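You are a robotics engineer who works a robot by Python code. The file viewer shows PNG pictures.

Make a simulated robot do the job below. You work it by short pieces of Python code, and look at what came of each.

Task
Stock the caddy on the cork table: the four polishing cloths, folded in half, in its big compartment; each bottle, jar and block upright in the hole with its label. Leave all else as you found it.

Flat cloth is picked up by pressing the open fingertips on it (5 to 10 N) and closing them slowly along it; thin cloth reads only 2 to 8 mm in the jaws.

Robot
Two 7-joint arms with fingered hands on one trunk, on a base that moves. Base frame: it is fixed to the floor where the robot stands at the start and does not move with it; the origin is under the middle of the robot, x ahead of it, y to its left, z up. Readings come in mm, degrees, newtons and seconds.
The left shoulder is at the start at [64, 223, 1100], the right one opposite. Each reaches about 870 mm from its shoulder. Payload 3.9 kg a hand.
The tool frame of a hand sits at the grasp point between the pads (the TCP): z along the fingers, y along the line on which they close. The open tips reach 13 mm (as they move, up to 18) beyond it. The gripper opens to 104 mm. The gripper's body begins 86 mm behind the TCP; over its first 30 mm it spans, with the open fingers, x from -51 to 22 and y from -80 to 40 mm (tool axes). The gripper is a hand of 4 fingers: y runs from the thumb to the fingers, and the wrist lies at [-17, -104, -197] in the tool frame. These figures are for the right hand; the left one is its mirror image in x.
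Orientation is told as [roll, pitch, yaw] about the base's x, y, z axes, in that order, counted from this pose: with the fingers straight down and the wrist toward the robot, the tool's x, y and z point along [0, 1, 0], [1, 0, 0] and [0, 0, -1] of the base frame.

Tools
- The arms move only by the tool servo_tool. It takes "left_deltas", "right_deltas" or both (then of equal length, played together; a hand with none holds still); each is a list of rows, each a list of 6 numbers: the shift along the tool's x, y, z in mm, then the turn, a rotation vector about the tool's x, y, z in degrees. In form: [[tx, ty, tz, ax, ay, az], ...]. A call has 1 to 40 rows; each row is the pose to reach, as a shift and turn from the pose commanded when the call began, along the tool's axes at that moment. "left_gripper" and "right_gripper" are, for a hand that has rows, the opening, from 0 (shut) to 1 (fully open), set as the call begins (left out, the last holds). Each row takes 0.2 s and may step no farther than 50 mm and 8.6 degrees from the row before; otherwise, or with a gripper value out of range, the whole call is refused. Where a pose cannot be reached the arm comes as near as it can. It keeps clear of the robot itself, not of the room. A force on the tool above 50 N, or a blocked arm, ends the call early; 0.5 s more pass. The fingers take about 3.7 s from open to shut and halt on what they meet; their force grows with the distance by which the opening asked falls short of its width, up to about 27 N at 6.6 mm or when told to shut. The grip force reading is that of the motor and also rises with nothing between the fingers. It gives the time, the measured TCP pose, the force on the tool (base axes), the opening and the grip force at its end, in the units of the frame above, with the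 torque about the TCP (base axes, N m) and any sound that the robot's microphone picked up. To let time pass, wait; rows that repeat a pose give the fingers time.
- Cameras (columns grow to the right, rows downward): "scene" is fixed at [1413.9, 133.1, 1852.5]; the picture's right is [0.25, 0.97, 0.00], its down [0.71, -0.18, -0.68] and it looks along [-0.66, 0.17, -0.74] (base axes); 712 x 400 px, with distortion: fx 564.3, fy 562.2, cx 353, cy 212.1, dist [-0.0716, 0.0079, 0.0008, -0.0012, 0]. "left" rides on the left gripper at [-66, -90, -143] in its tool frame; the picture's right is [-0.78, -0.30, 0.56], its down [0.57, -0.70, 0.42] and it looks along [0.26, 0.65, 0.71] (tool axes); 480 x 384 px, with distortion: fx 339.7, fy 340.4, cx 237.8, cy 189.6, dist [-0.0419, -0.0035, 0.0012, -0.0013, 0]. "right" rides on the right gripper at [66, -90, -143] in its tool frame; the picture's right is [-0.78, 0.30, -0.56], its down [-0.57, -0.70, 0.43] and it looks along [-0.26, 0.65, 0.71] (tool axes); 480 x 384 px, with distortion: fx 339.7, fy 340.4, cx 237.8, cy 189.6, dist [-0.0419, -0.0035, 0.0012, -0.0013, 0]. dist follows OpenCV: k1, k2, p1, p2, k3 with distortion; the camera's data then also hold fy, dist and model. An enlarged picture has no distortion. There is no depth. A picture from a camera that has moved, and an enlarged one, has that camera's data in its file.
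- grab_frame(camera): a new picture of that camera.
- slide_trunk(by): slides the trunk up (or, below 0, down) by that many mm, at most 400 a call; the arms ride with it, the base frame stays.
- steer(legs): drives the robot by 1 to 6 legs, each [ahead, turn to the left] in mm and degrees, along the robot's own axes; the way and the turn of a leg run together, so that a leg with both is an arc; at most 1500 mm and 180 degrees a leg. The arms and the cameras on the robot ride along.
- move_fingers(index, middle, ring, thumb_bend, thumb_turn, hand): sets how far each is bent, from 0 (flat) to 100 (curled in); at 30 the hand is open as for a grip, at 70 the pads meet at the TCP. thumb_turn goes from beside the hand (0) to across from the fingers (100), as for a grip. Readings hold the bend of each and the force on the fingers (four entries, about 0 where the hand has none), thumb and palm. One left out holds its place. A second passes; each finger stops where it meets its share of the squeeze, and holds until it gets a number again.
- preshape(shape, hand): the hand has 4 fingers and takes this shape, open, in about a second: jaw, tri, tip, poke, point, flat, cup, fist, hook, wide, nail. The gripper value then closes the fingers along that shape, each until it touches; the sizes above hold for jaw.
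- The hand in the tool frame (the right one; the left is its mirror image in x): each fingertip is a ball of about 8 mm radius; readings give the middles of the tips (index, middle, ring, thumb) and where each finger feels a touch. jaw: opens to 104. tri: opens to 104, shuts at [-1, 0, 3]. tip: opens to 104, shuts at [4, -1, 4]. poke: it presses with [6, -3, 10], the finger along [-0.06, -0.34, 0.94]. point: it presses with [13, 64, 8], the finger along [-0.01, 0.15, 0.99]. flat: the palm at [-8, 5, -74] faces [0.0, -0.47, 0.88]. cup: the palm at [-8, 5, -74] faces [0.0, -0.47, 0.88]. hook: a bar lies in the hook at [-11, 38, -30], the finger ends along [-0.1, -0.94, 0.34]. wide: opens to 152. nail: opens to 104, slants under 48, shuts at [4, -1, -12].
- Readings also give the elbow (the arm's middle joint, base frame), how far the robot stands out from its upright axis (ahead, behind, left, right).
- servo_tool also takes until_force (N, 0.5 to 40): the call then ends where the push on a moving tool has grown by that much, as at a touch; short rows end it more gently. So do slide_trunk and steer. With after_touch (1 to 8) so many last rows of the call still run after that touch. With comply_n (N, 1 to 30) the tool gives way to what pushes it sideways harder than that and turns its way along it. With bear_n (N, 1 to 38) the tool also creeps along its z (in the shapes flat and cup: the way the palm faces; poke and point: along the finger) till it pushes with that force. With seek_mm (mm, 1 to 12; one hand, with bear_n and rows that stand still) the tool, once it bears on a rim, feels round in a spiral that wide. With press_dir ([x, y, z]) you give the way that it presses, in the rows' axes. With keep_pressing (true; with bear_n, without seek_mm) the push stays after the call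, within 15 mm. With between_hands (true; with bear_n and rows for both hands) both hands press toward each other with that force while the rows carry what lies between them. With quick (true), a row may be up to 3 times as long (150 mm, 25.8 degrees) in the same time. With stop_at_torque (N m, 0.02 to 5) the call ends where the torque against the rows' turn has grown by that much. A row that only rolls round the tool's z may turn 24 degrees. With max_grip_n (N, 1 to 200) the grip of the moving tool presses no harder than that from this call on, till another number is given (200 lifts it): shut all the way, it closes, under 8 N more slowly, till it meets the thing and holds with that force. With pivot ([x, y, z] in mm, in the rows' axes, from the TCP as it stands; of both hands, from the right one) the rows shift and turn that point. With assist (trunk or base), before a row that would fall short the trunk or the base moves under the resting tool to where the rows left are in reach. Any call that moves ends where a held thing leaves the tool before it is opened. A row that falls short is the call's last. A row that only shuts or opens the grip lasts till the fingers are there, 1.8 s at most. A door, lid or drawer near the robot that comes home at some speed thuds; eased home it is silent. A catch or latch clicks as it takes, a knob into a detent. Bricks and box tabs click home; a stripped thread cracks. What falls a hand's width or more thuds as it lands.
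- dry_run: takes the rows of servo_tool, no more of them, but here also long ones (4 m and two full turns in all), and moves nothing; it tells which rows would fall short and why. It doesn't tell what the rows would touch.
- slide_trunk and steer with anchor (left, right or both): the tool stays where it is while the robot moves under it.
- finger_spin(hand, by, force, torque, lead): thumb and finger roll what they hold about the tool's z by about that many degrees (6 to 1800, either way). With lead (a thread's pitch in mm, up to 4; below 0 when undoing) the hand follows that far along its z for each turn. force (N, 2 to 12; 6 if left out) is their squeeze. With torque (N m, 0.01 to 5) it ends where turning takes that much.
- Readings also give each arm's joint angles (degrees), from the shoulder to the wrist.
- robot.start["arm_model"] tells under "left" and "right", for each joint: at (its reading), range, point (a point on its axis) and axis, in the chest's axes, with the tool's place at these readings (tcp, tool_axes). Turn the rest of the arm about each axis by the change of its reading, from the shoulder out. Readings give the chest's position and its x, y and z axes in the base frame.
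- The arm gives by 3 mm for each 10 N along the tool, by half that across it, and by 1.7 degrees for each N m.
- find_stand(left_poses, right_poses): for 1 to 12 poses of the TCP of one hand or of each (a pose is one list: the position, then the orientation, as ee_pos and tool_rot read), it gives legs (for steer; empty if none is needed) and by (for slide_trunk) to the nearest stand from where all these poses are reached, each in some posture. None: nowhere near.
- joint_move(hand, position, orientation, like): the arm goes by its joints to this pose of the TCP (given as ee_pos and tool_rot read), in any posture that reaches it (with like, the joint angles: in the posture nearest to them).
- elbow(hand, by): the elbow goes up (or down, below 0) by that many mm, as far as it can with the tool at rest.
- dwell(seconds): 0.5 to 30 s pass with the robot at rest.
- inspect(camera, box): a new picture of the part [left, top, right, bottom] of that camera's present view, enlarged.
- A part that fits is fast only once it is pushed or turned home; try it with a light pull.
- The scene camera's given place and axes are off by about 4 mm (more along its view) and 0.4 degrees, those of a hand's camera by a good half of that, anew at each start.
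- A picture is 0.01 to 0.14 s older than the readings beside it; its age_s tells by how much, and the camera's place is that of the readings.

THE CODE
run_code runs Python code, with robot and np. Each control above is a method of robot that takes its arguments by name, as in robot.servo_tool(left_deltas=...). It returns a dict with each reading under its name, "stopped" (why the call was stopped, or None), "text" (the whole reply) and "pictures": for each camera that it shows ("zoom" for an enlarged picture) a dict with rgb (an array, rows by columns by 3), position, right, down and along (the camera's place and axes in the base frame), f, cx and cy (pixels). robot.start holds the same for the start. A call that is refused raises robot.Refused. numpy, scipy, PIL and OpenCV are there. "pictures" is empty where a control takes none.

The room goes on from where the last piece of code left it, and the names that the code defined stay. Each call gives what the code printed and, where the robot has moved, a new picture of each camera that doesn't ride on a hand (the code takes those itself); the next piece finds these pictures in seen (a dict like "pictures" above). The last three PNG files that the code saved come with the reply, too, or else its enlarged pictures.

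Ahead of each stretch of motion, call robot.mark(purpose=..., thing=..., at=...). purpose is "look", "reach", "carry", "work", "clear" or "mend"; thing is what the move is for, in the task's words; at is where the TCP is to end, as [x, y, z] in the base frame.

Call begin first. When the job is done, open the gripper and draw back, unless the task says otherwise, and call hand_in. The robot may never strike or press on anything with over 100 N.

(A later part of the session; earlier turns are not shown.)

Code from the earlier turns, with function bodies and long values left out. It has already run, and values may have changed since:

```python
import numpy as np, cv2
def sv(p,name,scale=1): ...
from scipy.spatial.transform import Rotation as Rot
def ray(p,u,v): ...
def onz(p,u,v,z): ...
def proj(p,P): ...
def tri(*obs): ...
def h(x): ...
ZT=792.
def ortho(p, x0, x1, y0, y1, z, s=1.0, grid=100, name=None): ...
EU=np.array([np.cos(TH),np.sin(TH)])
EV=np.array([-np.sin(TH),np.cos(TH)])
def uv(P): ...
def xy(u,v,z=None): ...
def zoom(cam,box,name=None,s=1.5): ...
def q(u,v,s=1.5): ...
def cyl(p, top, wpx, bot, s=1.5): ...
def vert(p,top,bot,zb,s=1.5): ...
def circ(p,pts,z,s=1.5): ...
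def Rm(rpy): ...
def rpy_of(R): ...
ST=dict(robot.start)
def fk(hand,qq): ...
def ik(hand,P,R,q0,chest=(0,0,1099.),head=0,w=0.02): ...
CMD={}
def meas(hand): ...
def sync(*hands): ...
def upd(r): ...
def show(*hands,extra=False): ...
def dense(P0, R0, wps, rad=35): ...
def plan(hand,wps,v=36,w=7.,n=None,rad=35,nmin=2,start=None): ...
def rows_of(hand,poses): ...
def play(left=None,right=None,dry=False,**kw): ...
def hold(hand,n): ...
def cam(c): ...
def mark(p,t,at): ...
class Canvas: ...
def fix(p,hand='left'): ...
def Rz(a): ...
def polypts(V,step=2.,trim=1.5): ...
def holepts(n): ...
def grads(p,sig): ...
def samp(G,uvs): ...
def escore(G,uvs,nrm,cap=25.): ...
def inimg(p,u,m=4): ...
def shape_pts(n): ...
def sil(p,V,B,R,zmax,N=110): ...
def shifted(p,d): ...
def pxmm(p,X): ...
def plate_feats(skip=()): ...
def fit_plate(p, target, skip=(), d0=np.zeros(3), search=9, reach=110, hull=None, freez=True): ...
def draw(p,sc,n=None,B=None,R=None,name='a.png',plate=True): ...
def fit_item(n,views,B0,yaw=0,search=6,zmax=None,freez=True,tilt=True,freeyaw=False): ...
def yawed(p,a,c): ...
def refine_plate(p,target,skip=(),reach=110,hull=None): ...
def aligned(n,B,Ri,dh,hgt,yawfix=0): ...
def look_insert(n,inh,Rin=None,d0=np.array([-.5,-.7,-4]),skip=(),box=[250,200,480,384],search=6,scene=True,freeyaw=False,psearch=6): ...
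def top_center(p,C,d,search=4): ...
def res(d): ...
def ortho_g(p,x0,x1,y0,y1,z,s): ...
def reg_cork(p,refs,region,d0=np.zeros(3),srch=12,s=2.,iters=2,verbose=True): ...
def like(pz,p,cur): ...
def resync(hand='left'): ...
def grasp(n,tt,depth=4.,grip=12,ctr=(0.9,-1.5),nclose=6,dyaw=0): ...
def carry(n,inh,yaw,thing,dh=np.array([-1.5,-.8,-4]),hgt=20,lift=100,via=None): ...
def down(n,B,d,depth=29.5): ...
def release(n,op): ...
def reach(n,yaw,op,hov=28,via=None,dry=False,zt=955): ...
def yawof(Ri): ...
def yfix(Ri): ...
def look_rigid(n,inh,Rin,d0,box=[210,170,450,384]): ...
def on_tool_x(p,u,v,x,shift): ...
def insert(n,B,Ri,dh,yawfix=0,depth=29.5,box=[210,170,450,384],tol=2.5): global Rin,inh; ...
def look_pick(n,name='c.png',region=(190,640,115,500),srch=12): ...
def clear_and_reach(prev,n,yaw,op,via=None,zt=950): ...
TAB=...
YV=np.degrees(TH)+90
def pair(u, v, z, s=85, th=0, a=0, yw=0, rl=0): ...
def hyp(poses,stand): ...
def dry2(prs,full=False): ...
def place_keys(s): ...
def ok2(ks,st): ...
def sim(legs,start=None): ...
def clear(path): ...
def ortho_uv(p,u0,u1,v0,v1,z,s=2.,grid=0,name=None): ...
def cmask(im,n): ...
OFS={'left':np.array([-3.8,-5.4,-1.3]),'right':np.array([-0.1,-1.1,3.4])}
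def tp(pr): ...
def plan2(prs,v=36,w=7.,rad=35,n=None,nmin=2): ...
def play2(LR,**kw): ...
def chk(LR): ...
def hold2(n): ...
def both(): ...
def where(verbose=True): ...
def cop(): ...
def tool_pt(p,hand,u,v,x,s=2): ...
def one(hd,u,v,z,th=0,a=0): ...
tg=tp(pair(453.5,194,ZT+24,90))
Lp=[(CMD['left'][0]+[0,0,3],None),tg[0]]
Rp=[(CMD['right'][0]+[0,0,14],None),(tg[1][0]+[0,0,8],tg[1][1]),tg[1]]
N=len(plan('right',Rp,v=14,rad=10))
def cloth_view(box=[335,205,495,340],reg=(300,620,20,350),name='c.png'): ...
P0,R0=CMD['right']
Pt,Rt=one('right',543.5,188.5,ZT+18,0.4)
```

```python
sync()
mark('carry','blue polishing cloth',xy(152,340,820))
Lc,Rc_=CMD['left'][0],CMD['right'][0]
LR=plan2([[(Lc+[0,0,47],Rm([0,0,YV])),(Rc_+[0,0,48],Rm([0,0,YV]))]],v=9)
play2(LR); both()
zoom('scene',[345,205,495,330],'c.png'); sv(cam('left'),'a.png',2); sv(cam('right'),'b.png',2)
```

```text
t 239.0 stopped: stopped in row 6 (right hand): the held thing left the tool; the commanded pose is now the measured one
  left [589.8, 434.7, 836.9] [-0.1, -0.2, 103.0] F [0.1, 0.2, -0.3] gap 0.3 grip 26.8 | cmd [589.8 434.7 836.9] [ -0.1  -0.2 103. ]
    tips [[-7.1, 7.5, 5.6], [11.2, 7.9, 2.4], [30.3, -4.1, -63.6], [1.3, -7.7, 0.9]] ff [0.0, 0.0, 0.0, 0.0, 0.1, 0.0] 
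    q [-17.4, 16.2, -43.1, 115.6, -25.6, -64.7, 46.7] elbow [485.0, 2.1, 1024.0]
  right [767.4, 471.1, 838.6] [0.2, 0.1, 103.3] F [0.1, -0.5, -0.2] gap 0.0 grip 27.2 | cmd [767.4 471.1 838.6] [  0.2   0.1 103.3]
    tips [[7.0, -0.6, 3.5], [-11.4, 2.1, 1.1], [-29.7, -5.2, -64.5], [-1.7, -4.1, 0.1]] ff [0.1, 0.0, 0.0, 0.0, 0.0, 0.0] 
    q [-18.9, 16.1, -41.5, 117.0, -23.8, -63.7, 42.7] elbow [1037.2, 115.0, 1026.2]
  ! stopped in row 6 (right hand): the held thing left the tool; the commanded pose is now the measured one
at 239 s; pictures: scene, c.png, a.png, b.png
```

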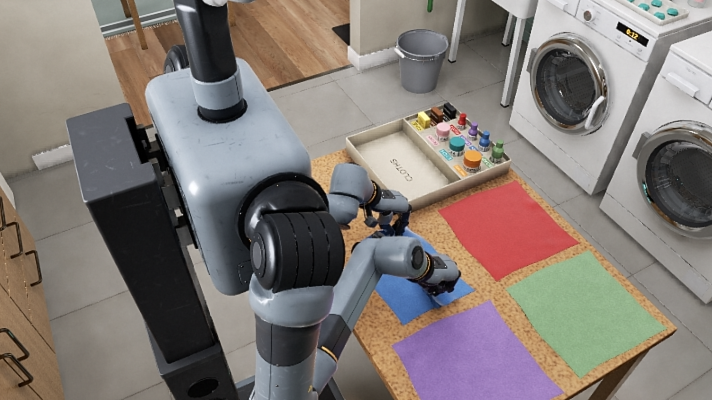

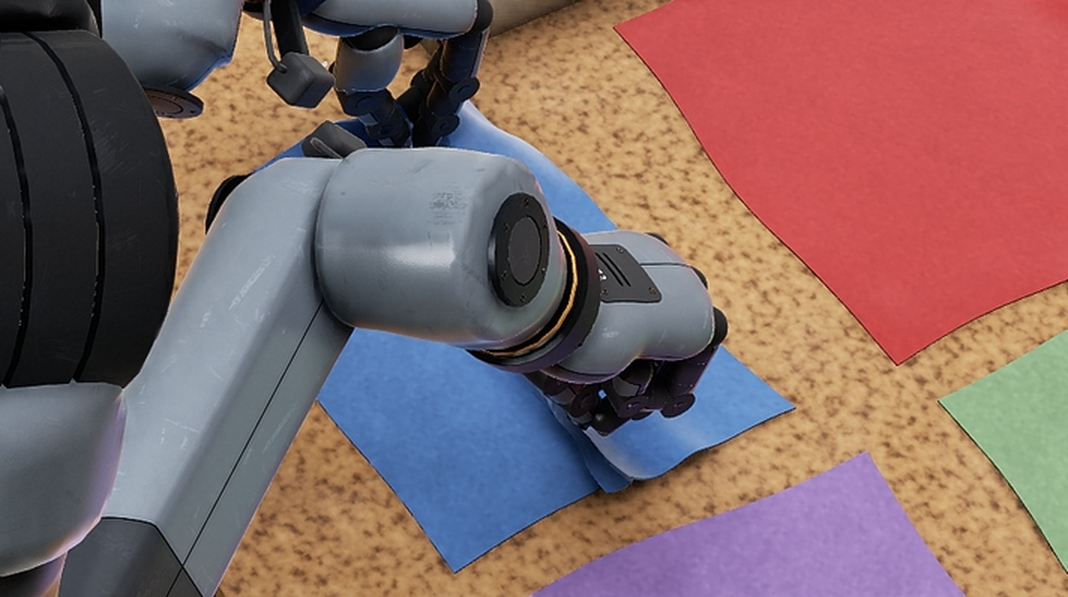

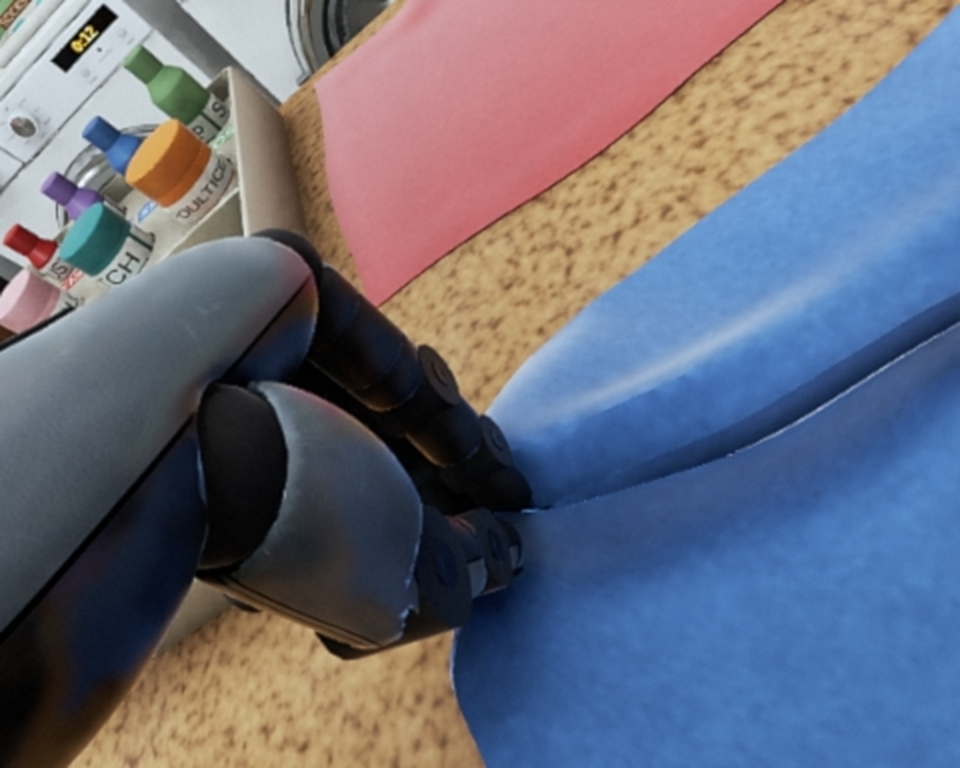

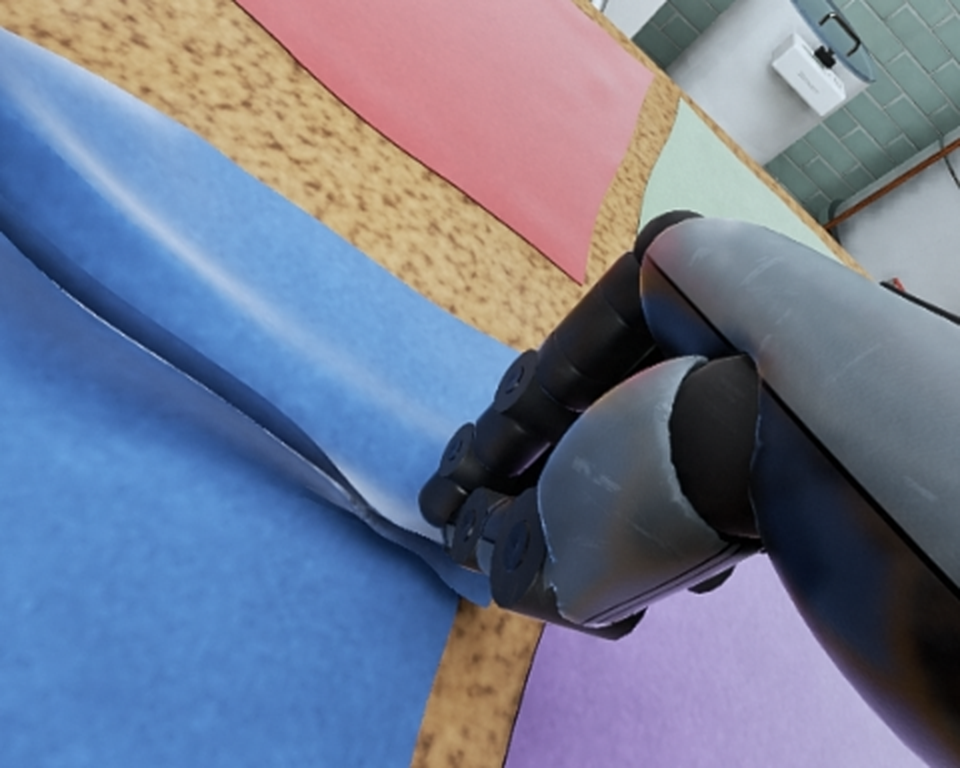

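```python
sync()
mark('mend','blue polishing cloth',xy(453,255,ZT+60))
play2(hold2(1),g=0.3)
LR=plan2([tp(pair(453,205,ZT+70,90)),tp(pair(453,250,ZT+70,90))],v=16,rad=15); play2(LR,g=0.52); both()
cloth_view(); sv(cam('left'),'a.png',2); sv(cam('right'),'b.png',2)
```

```text
t 242.6 stopped: None
  left [575.9, 486.6, 862.3] [0.0, -0.2, 103.1] F [0.1, 0.3, 0.1] gap 52.2 grip 0.0 | cmd [576.1 486.6 862.1] [  0.    0.  103.3]
    tips [[-10.2, 35.3, 3.9], [11.0, 35.8, 4.7], [30.4, -7.1, -54.8], [0.1, -36.4, 2.4]] ff [0.0, 0.1, 0.1, 0.0, 0.1, 0.0] 
    q [-8.6, 13.2, -39.0, 113.1, -19.2, -69.7, 42.3] elbow [485.0, 52.0, 1014.0]
  right [752.8, 530.7, 866.7] [0.2, 0.1, 103.2] F [-0.2, -0.1, 0.0] gap 52.0 grip 0.1 | cmd [752.6 530.9 866.8] [  0.    0.  103.3]
    tips [[10.3, 33.5, 3.5], [-10.8, 34.6, 4.2], [-30.5, -6.6, -53.7], [-0.3, -36.3, 2.7]] ff [0.0, 0.0, 0.0, 0.0, 0.1, 0.1] 
    q [-8.3, 12.4, -37.3, 113.6, -17.0, -69.7, 38.4] elbow [1010.8, 169.0, 1013.1]
at 243 s; pictures: scene, c.png, a.png, b.png
```

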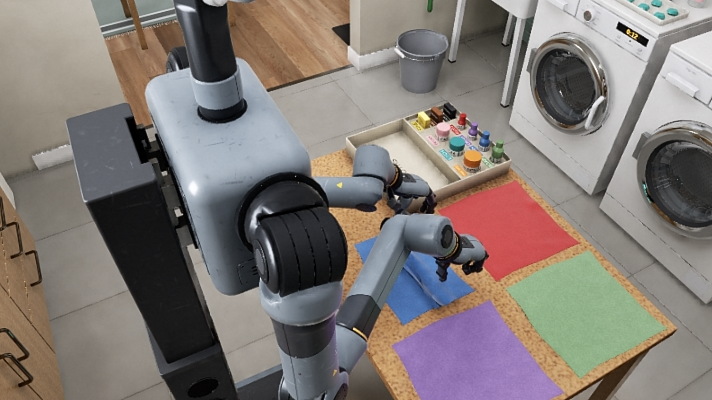

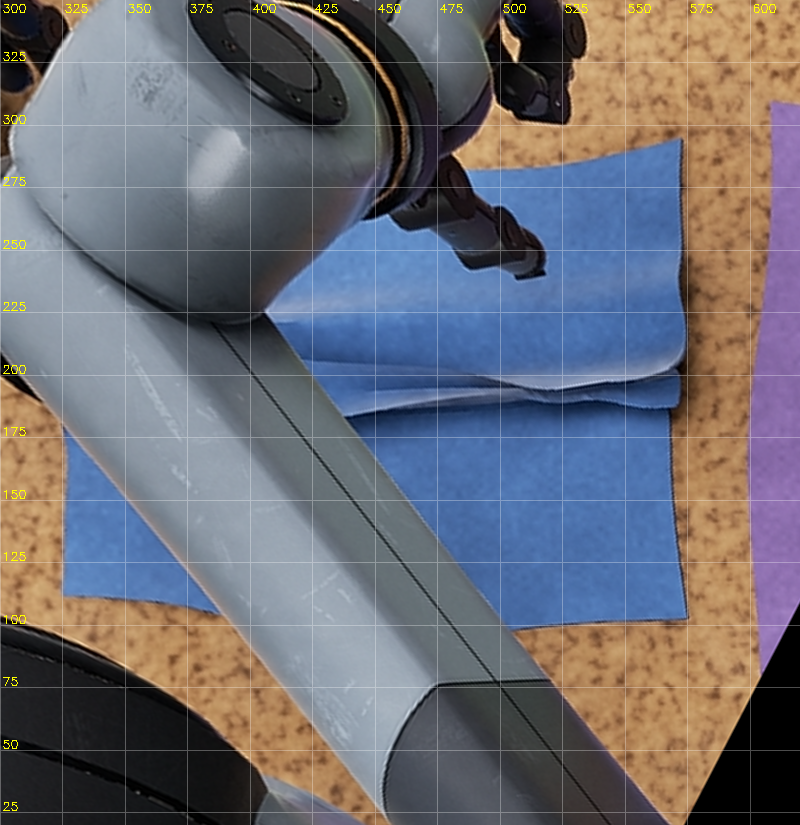

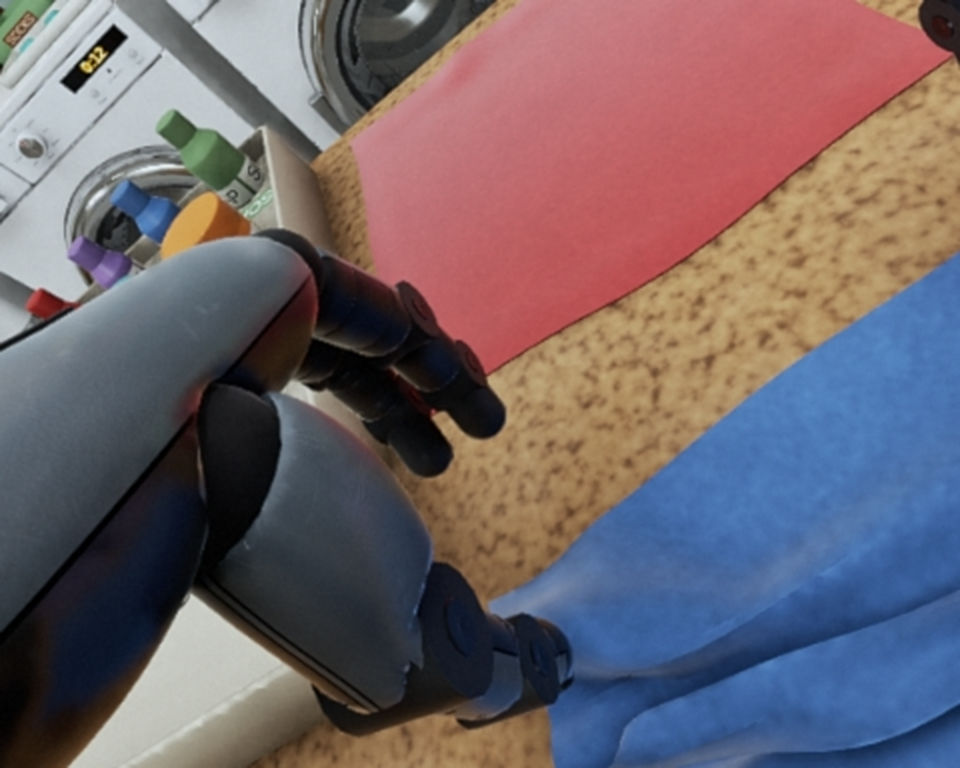

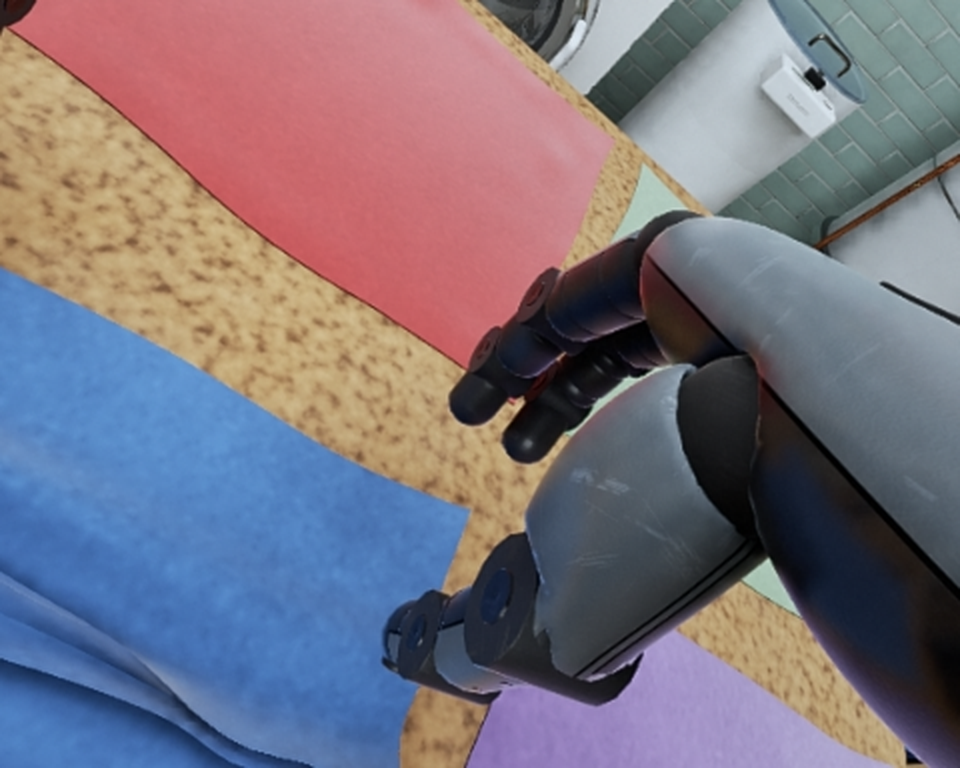

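```python
def hand_views(verbose=False):
    out={}
    for hd in ('left','right'):
        p=fix(cam(hd),hd); P,R=meas(hd); r=reg_cork(p,TAB,(P[0]-260,P[0]+260,P[1]-220,P[1]+300),d0=-OFS[hd],srch=9,verbose=verbose)
        if r is None: out[hd]=shifted(p,-OFS[hd]); continue
        v,t_=r; Q=np.r_[P[:2],ZT]; o=t_(Q)-Q; print(hd,'told-scene',o,'TCP uv',uv(P-o),'height',round(P[2]-o[2]-ZT,1))
        if np.linalg.norm(o-OFS[hd])<8: OFS[hd]=o
        out[hd]=v
    return out
hv=hand_views()
ortho_uv(hv['left'],300,620,130,400,ZT+1,2.5,25,'a.png'); ortho_uv(hv['right'],300,620,130,400,ZT+1,2.5,25,'b.png')
print(dry2([tp(pair(450,130,ZT+50,90)),tp(pair(450,130,ZT+15,90)),tp(pair(450,160,ZT+15,90)),tp(pair(450,220,ZT+150,90)),tp(pair(400,290,ZT+300,90)),tp(pair(152,305,ZT+310,90)),tp(pair(152,305,ZT+240,90)),tp(pair(152,425,ZT+120,90)),tp(pair(152,310,ZT+30,90))]))
```

```text
left told-scene [-2.3 -4.2  0.2] TCP uv [363.7 249.6] height 70.1
right told-scene [ 0.7 -1.8  4.6] TCP uv [542.6 250.2] height 70.1
every row is in reach
at 243 s; pictures: scene, a.png, b.png
```

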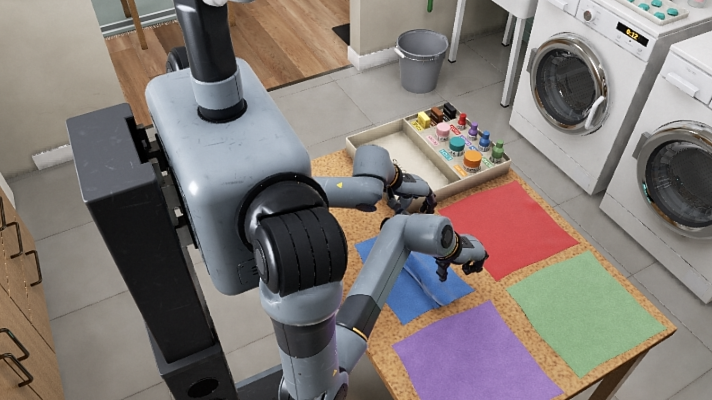

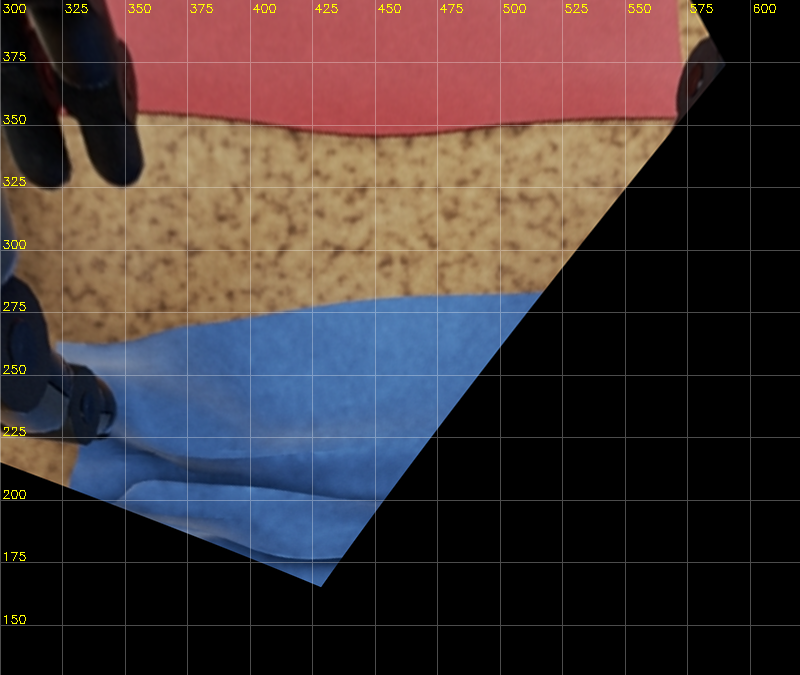

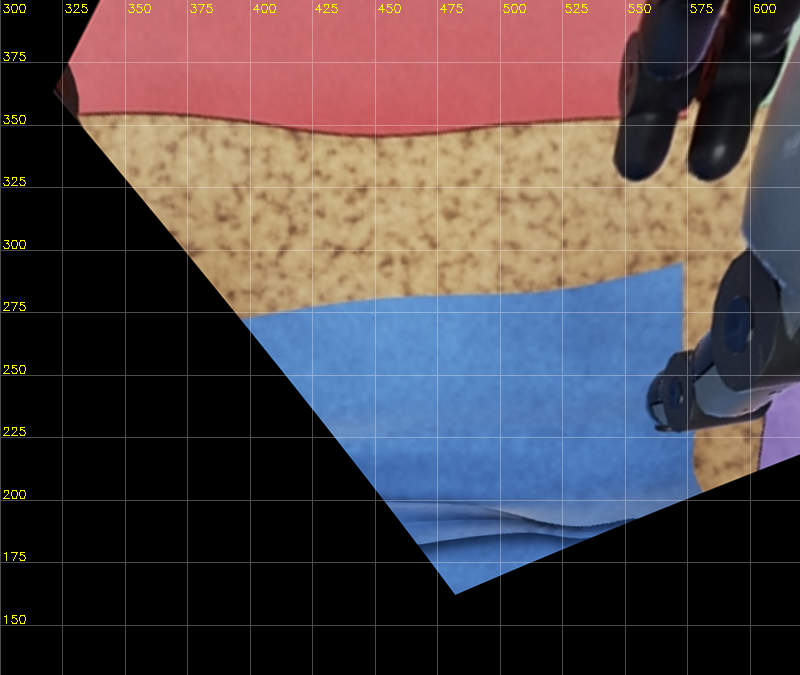

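```python
sync()
def two(uL,vL,uR,vR,z,th=0): return [one('left',uL,vL,z,th),one('right',uR,vR,z,th)]
mark('reach','blue polishing cloth',xy(450,130,ZT+15))
LR=plan2([two(358,140,542,131,ZT+62,1),two(358,134,542,125,ZT+19,1.6)],v=20,rad=20)
if chk(LR):
    play2(LR,g=0.52); play2(hold2(4),bear_n=6); both(); cop()
cloth_view(); zoom('left',[190,180,330,384],'a.png',2); zoom('right',[150,180,290,384],'b.png',2)
```

```text
t 246.4 stopped: None
  left [597.2, 373.4, 808.2] [-0.2, -1.0, 103.4] F [-0.8, -0.2, 6.7] gap 52.6 grip 0.2 | cmd [597.2 373.4 808.2] [ -0.2  -1.  103.4]
    tips [[-10.2, 35.3, 3.9], [10.7, 34.2, 3.5], [30.4, -7.1, -54.8], [0.1, -36.4, 2.4]] ff [0.0, 0.0, 0.0, 0.0, 5.6, 0.0] 
    q [-28.1, 19.8, -45.8, 116.2, -35.0, -56.3, 53.4] elbow [485.9, -55.0, 1045.9]
  right [780.7, 409.2, 812.7] [-0.1, -1.6, 103.4] F [0.5, -0.1, 4.7] gap 52.9 grip 0.1 | cmd [780.7 409.2 812.7] [ -0.1  -1.6 103.4]
    tips [[10.3, 33.5, 3.5], [-10.8, 34.6, 4.2], [-30.5, -6.6, -53.7], [0.7, -35.9, 2.1]] ff [0.0, 0.0, 0.1, 0.1, 4.1, 0.0] 
    q [-30.0, 19.6, -45.1, 117.6, -34.8, -54.5, 49.9] elbow [1059.0, 60.0, 1049.8]
  ! left_touch: [-, -, -, [-3.4, -41.2, 12.1]]
  ! right_touch: [-, -, -, [4.0, -40.1, 12.3]]
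left F tool [ 0.8  0.1 -6.7] T [247.4  -2.7  -0.9] centre of pressure x,y -2.2 -37.2
right F tool [-0.5 -0.1 -4.7] T [116.3 -14.   19.4] centre of pressure x,y -1.5 -24.5
at 246 s; pictures: scene, c.png, a.png, b.png
```

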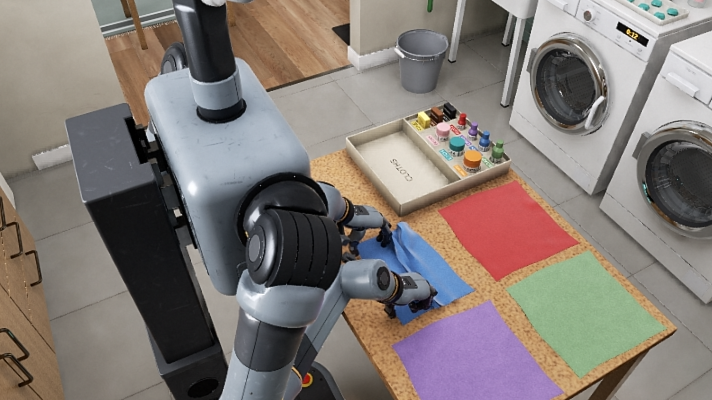

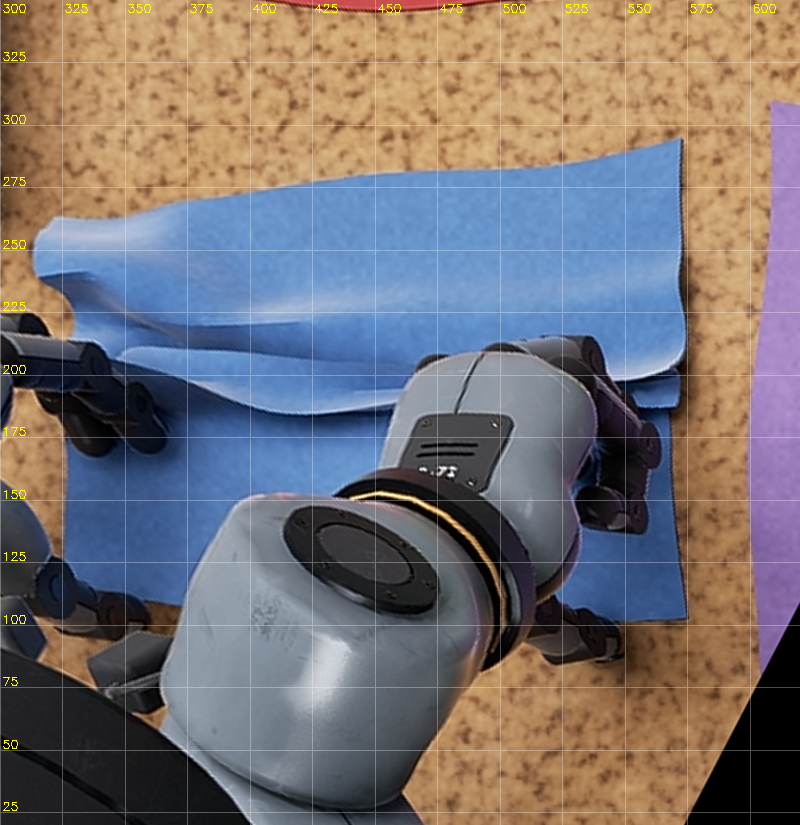

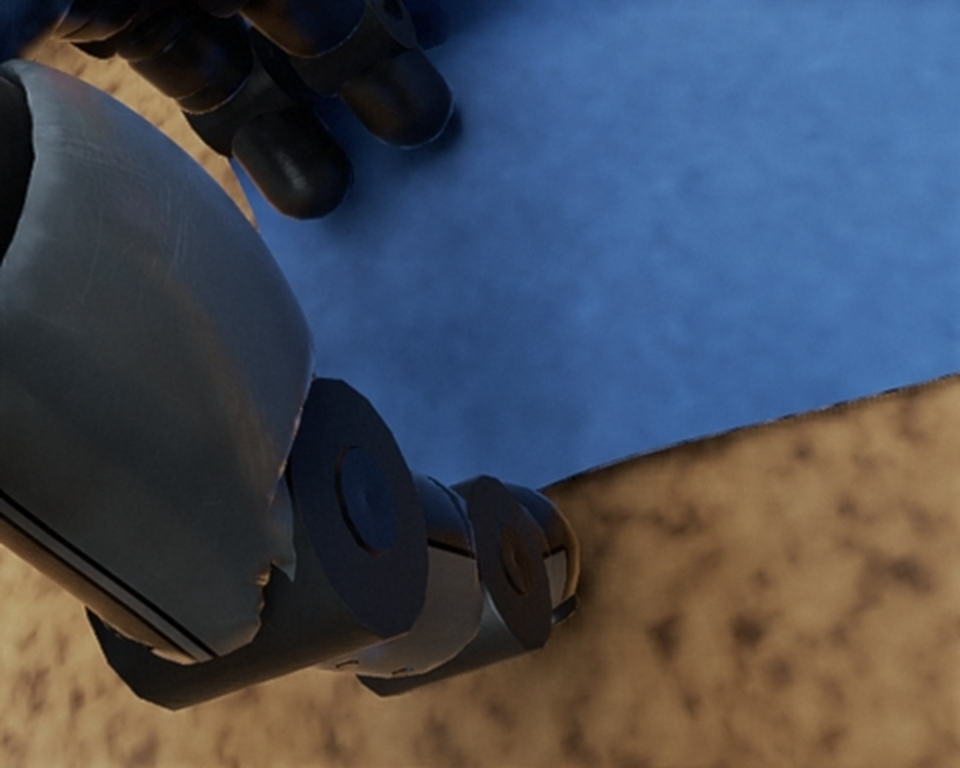

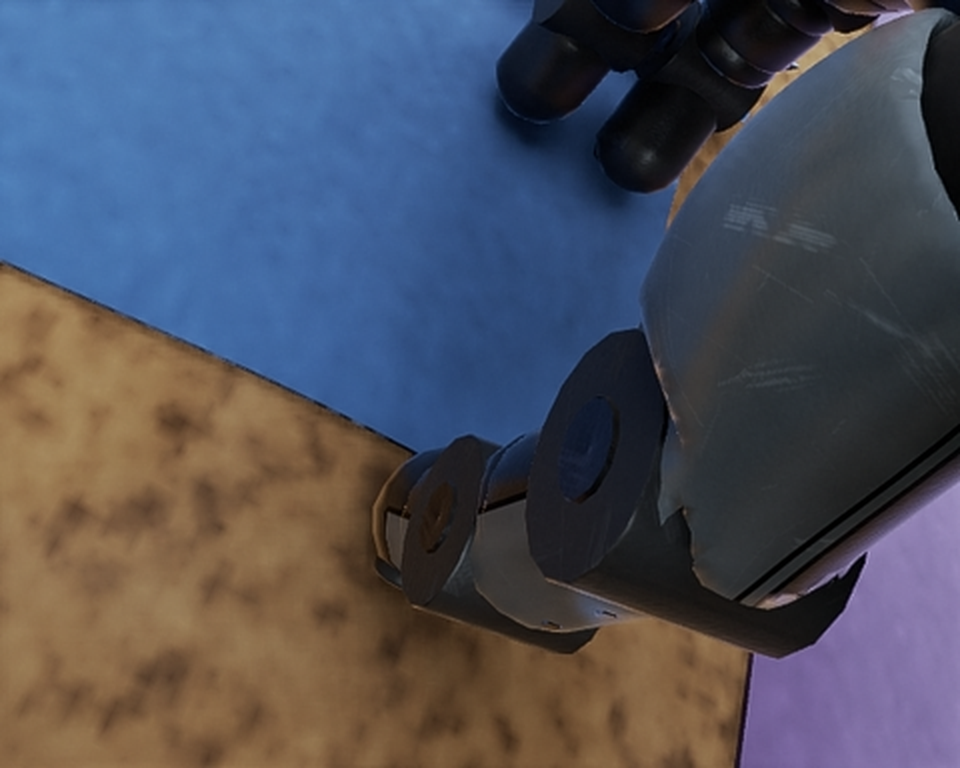

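```python
def pitched(hd,d):
    P,R=CMD[hd]; return (P,Rot.from_rotvec(np.radians(d)*np.r_[-EU,0]).as_matrix()@R)   # d>0: fingers' side goes down
play2([[pitched('left',1.1)]*4,[pitched('right',1.0)]*4],bear_n=7); cop(); print(ST['left_tool_rot'],ST['right_tool_rot'])
mark('work','blue polishing cloth',xy(450,156,ZT+15))
fw=np.r_[EV,0]
LR=[[(CMD[hd][0]+fw*min(26,2.7*(i+1)),CMD[hd][1]) for i in range(12)] for hd in ('left','right')]
play2(LR,g=0.0,bear_n=7); both()
cloth_view(); sv(cam('left'),'a.png',2); sv(cam('right'),'b.png',2)
```

```text
left F tool [ 1.  -0.3 -9.1] T [252.4  19.9 -49.8] centre of pressure x,y 0.5 -27.2
right F tool [-1.  -0.1 -8.8] T [222.8 -29.5  -1.2] centre of pressure x,y -1.6 -25.2
[0.0, -0.5, 103.5] [-0.2, -0.9, 103.3]
t 250.6 stopped: None
  left [592.9, 396.8, 809.4] [-0.2, -0.3, 103.4] F [1.8, -5.8, 9.8] gap 0.0 grip 4.2 | cmd [592.9 396.8 809.4] [ -0.2  -0.3 103.4]
    tips [[-7.5, -0.7, 2.7], [10.8, 0.0, 3.6], [30.4, -7.1, -54.8], [0.7, -17.3, 5.1]] ff [0.1, 0.1, 0.0, 0.1, 4.8, 0.1] 
    q [-23.8, 18.1, -44.5, 114.4, -30.7, -58.6, 50.8] elbow [486.2, -32.0, 1036.1]
  right [774.5, 434.2, 811.8] [-0.1, -1.1, 103.3] F [-1.0, -1.1, 5.4] gap 1.9 grip 27.1 | cmd [774.5 434.2 811.8] [ -0.1  -1.1 103.3]
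    tips [[7.0, 0.1, 2.9], [-10.6, -3.6, 0.3], [-30.7, -6.9, -61.0], [0.0, -15.5, 0.7]] ff [0.0, 0.0, 0.0, 0.0, 0.1, 0.1] 
    q [-25.4, 17.7, -43.7, 115.2, -30.9, -56.6, 47.7] elbow [1047.9, 81.9, 1038.0]
  ! left_touch: [-, -, -, [-1.8, -23.0, 14.1]]
at 251 s; pictures: scene, c.png, a.png, b.png
```

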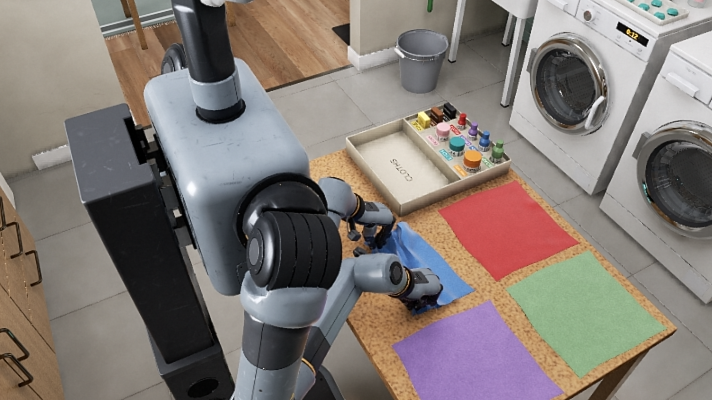

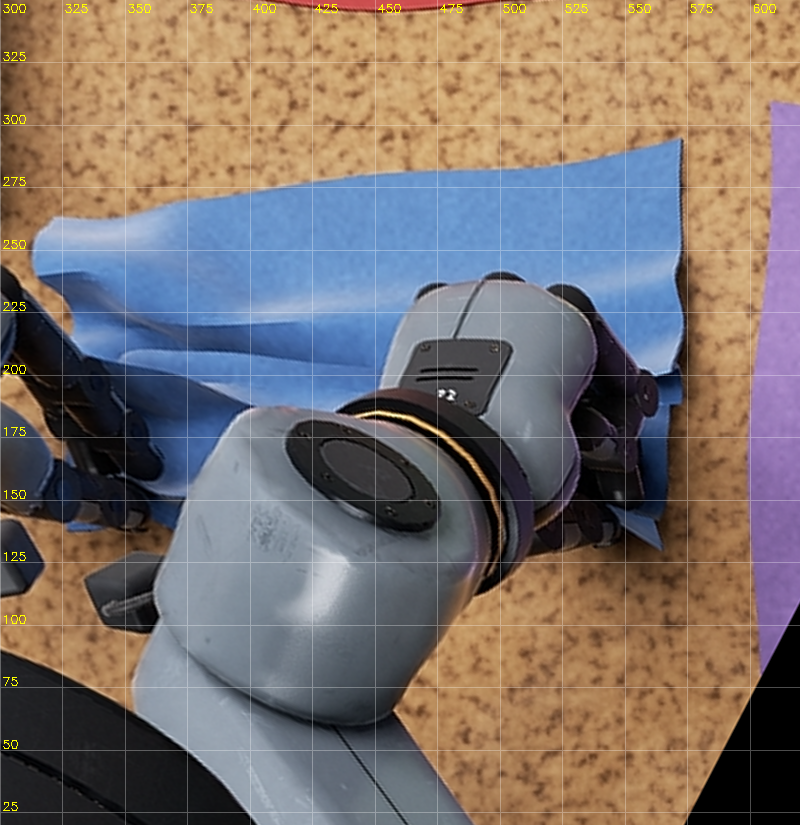

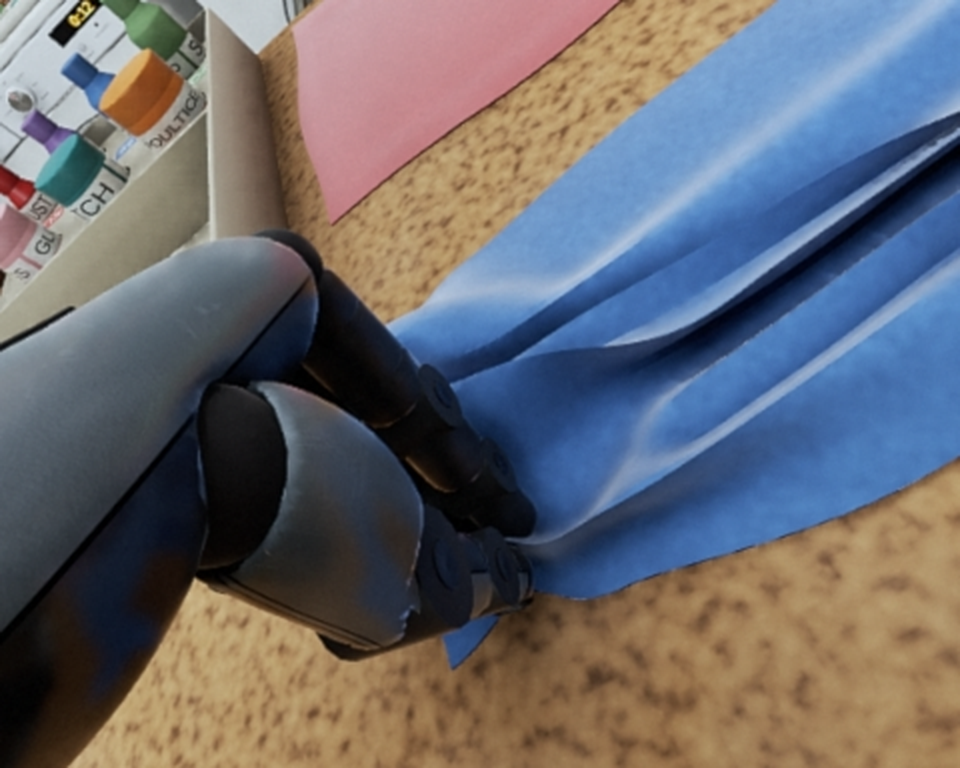

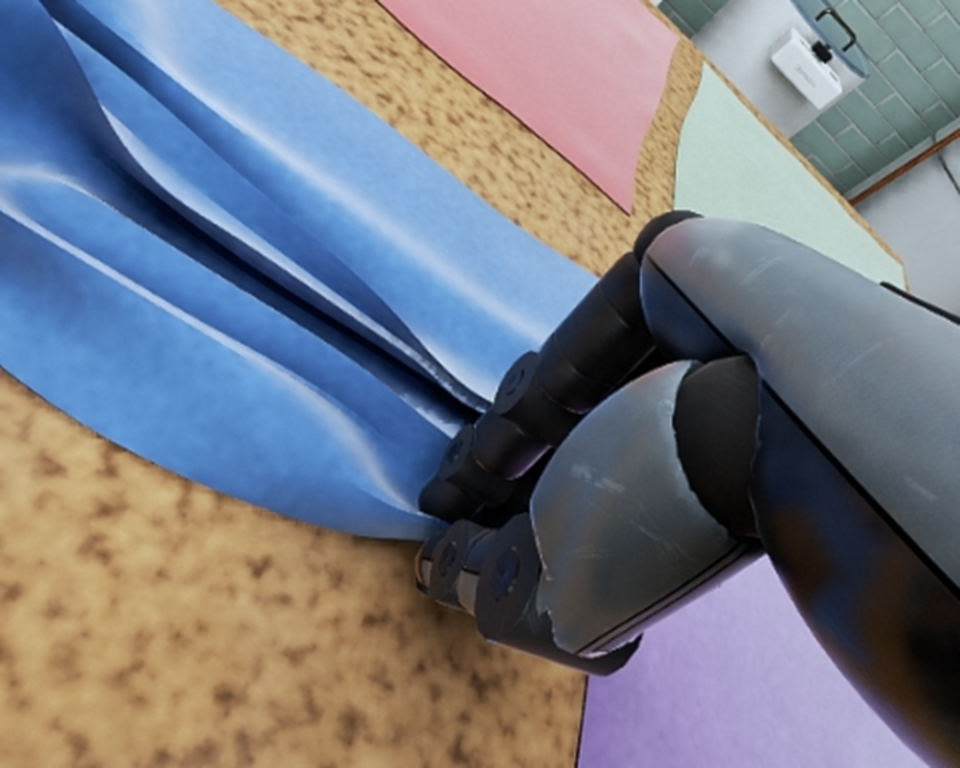

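```python
sync()
mark('carry','blue polishing cloth',xy(152,310,830))
LR=[[(CMD[hd][0]+[0,0,k],CMD[hd][1]) for k in (1.5,3,3.5,3.5,3.5)] for hd in ('left','right')]
play2(LR,g=0.0); both()
sv(cam('left'),'a.png',2); sv(cam('right'),'b.png',2); zoom('scene',[390,285,450,330],'c.png')
```

```text
t 252.4 stopped: None
  left [592.3, 398.3, 808.7] [0.0, -0.4, 103.5] F [1.8, 0.5, 1.5] gap 0.0 grip 26.6 | cmd [592.9 396.8 812.9] [ -0.2  -0.3 103.4]
    tips [[-7.5, -0.7, 2.7], [11.3, -0.1, 2.9], [31.2, -4.2, -65.7], [1.8, -12.6, 4.1]] ff [0.0, 0.1, 0.0, 0.1, 0.1, 0.0] 
    q [-23.9, 18.0, -44.5, 114.3, -31.2, -58.4, 51.0] elbow [487.3, -33.0, 1036.2]
  right [774.6, 434.9, 812.7] [-0.2, -0.8, 103.3] F [-1.9, -1.1, 0.7] gap 0.0 grip 26.7 | cmd [774.5 434.2 815.3] [ -0.1  -1.1 103.3]
    tips [[7.0, 0.1, 2.9], [-11.7, -3.9, 0.4], [-29.8, -3.6, -64.9], [0.2, -16.3, 2.2]] ff [0.0, 0.1, 0.0, 0.0, 0.1, 0.0] 
    q [-25.4, 17.7, -43.8, 115.6, -30.9, -57.0, 47.5] elbow [1047.9, 81.9, 1038.0]
at 252 s; pictures: scene, a.png, b.png, c.png
```

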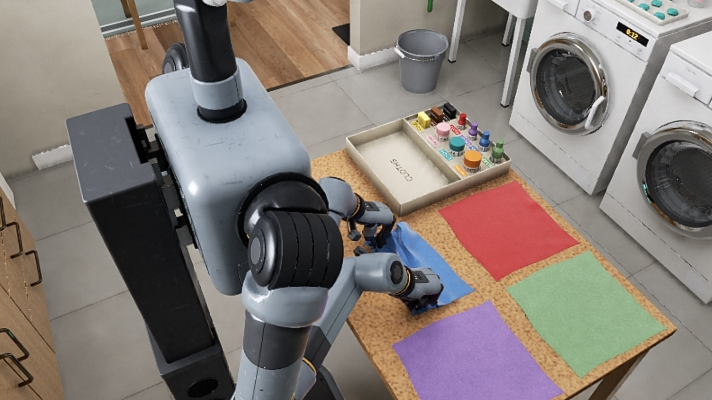

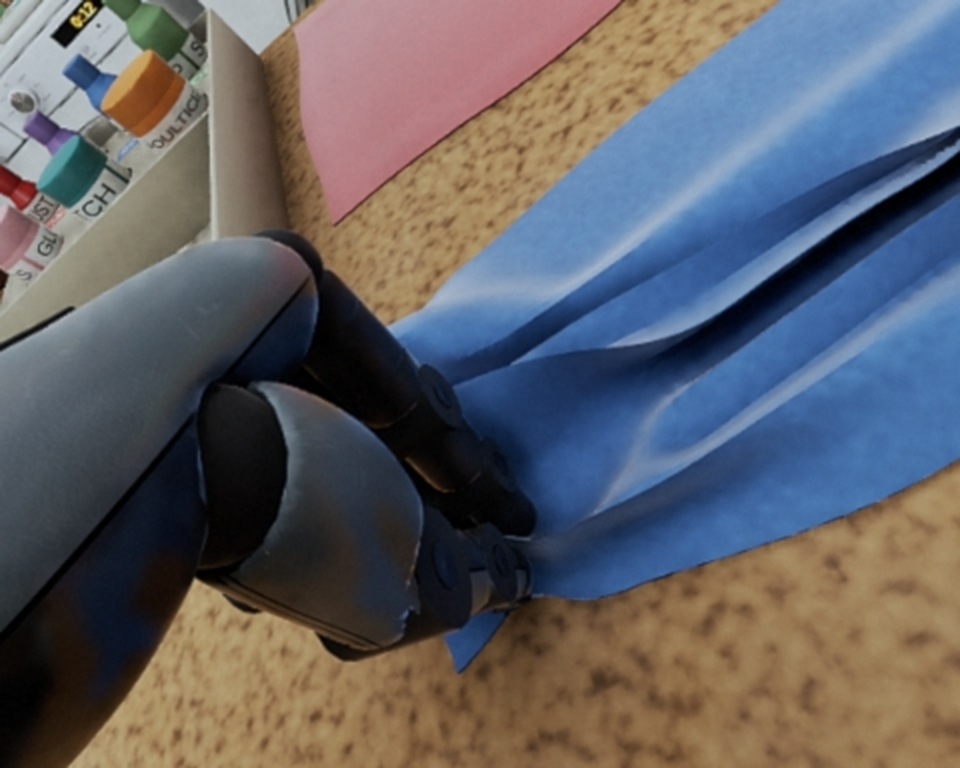

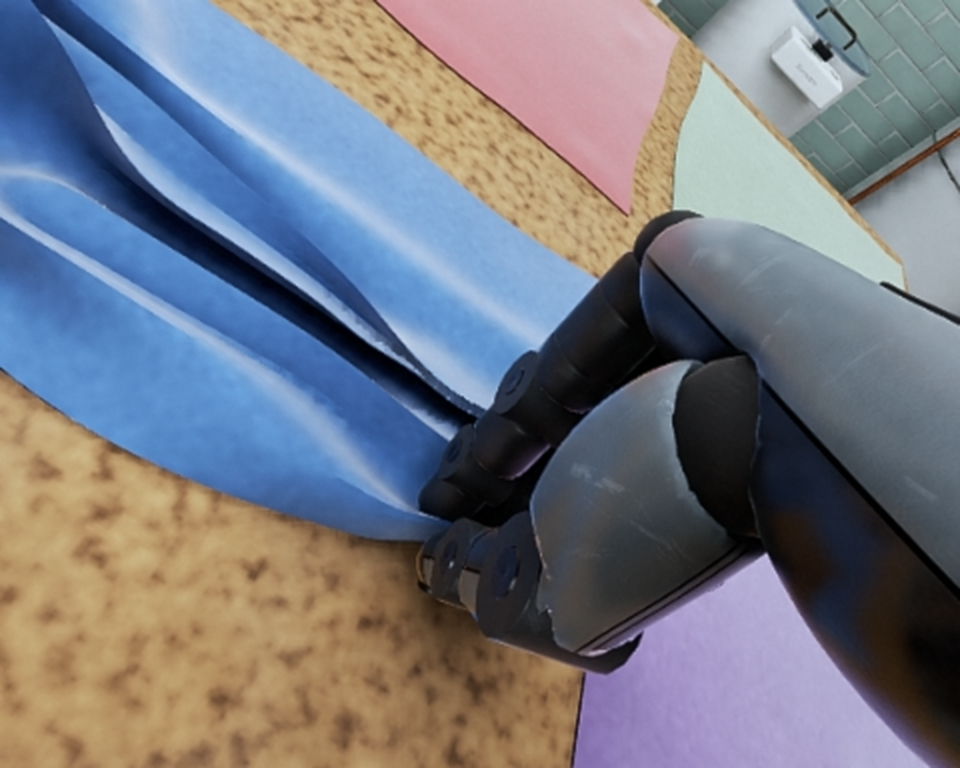

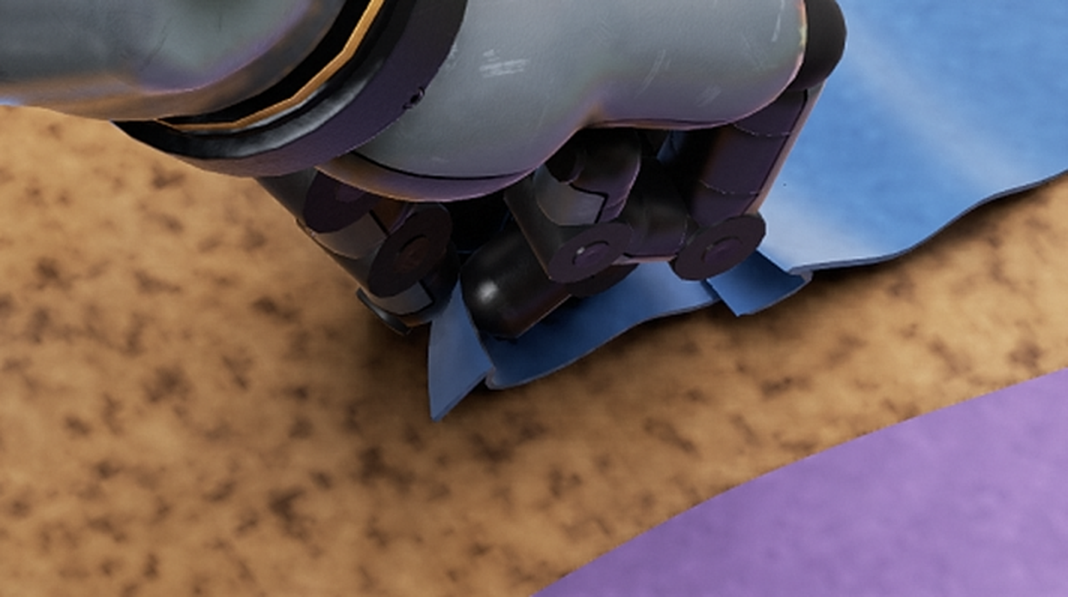

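```python
sync()
LR=plan2([two(358,168,542,166,ZT+66)],v=10)
play2(LR); both()
sv(cam('left'),'a.png',2); sv(cam('right'),'b.png',2); zoom('scene',[345,205,495,330],'c.png')
```

```text
t 254.7 stopped: None
  left [588.9, 405.6, 857.8] [0.1, 0.1, 103.2] F [2.3, 0.9, 0.1] gap 0.0 grip 27.2 | cmd [589.1 405.8 858.2] [  0.    0.  103.3]
    tips [[-7.5, -0.7, 2.7], [11.3, -0.1, 2.9], [31.2, -4.2, -65.7], [1.8, -12.6, 4.1]] ff [0.0, 0.1, 0.0, 0.0, 0.0, 0.0] 
    q [-22.6, 17.6, -44.1, 122.5, -27.7, -66.8, 45.3] elbow [486.9, -26.0, 1033.0]
  right [772.0, 448.5, 861.9] [-0.2, 0.2, 103.2] F [-2.2, -0.9, -0.1] gap 0.0 grip 27.4 | cmd [771.6 448.6 862.6] [  0.    0.  103.3]
    tips [[7.0, 0.1, 2.9], [-10.6, -3.9, 1.4], [-29.8, -3.6, -64.9], [-0.8, -15.3, 1.9]] ff [0.0, 0.0, 0.0, 0.0, 0.0, 0.0] 
    q [-22.7, 16.6, -43.2, 123.1, -26.3, -66.8, 41.6] elbow [1041.0, 95.2, 1032.0]
at 255 s; pictures: scene, a.png, b.png, c.png
```

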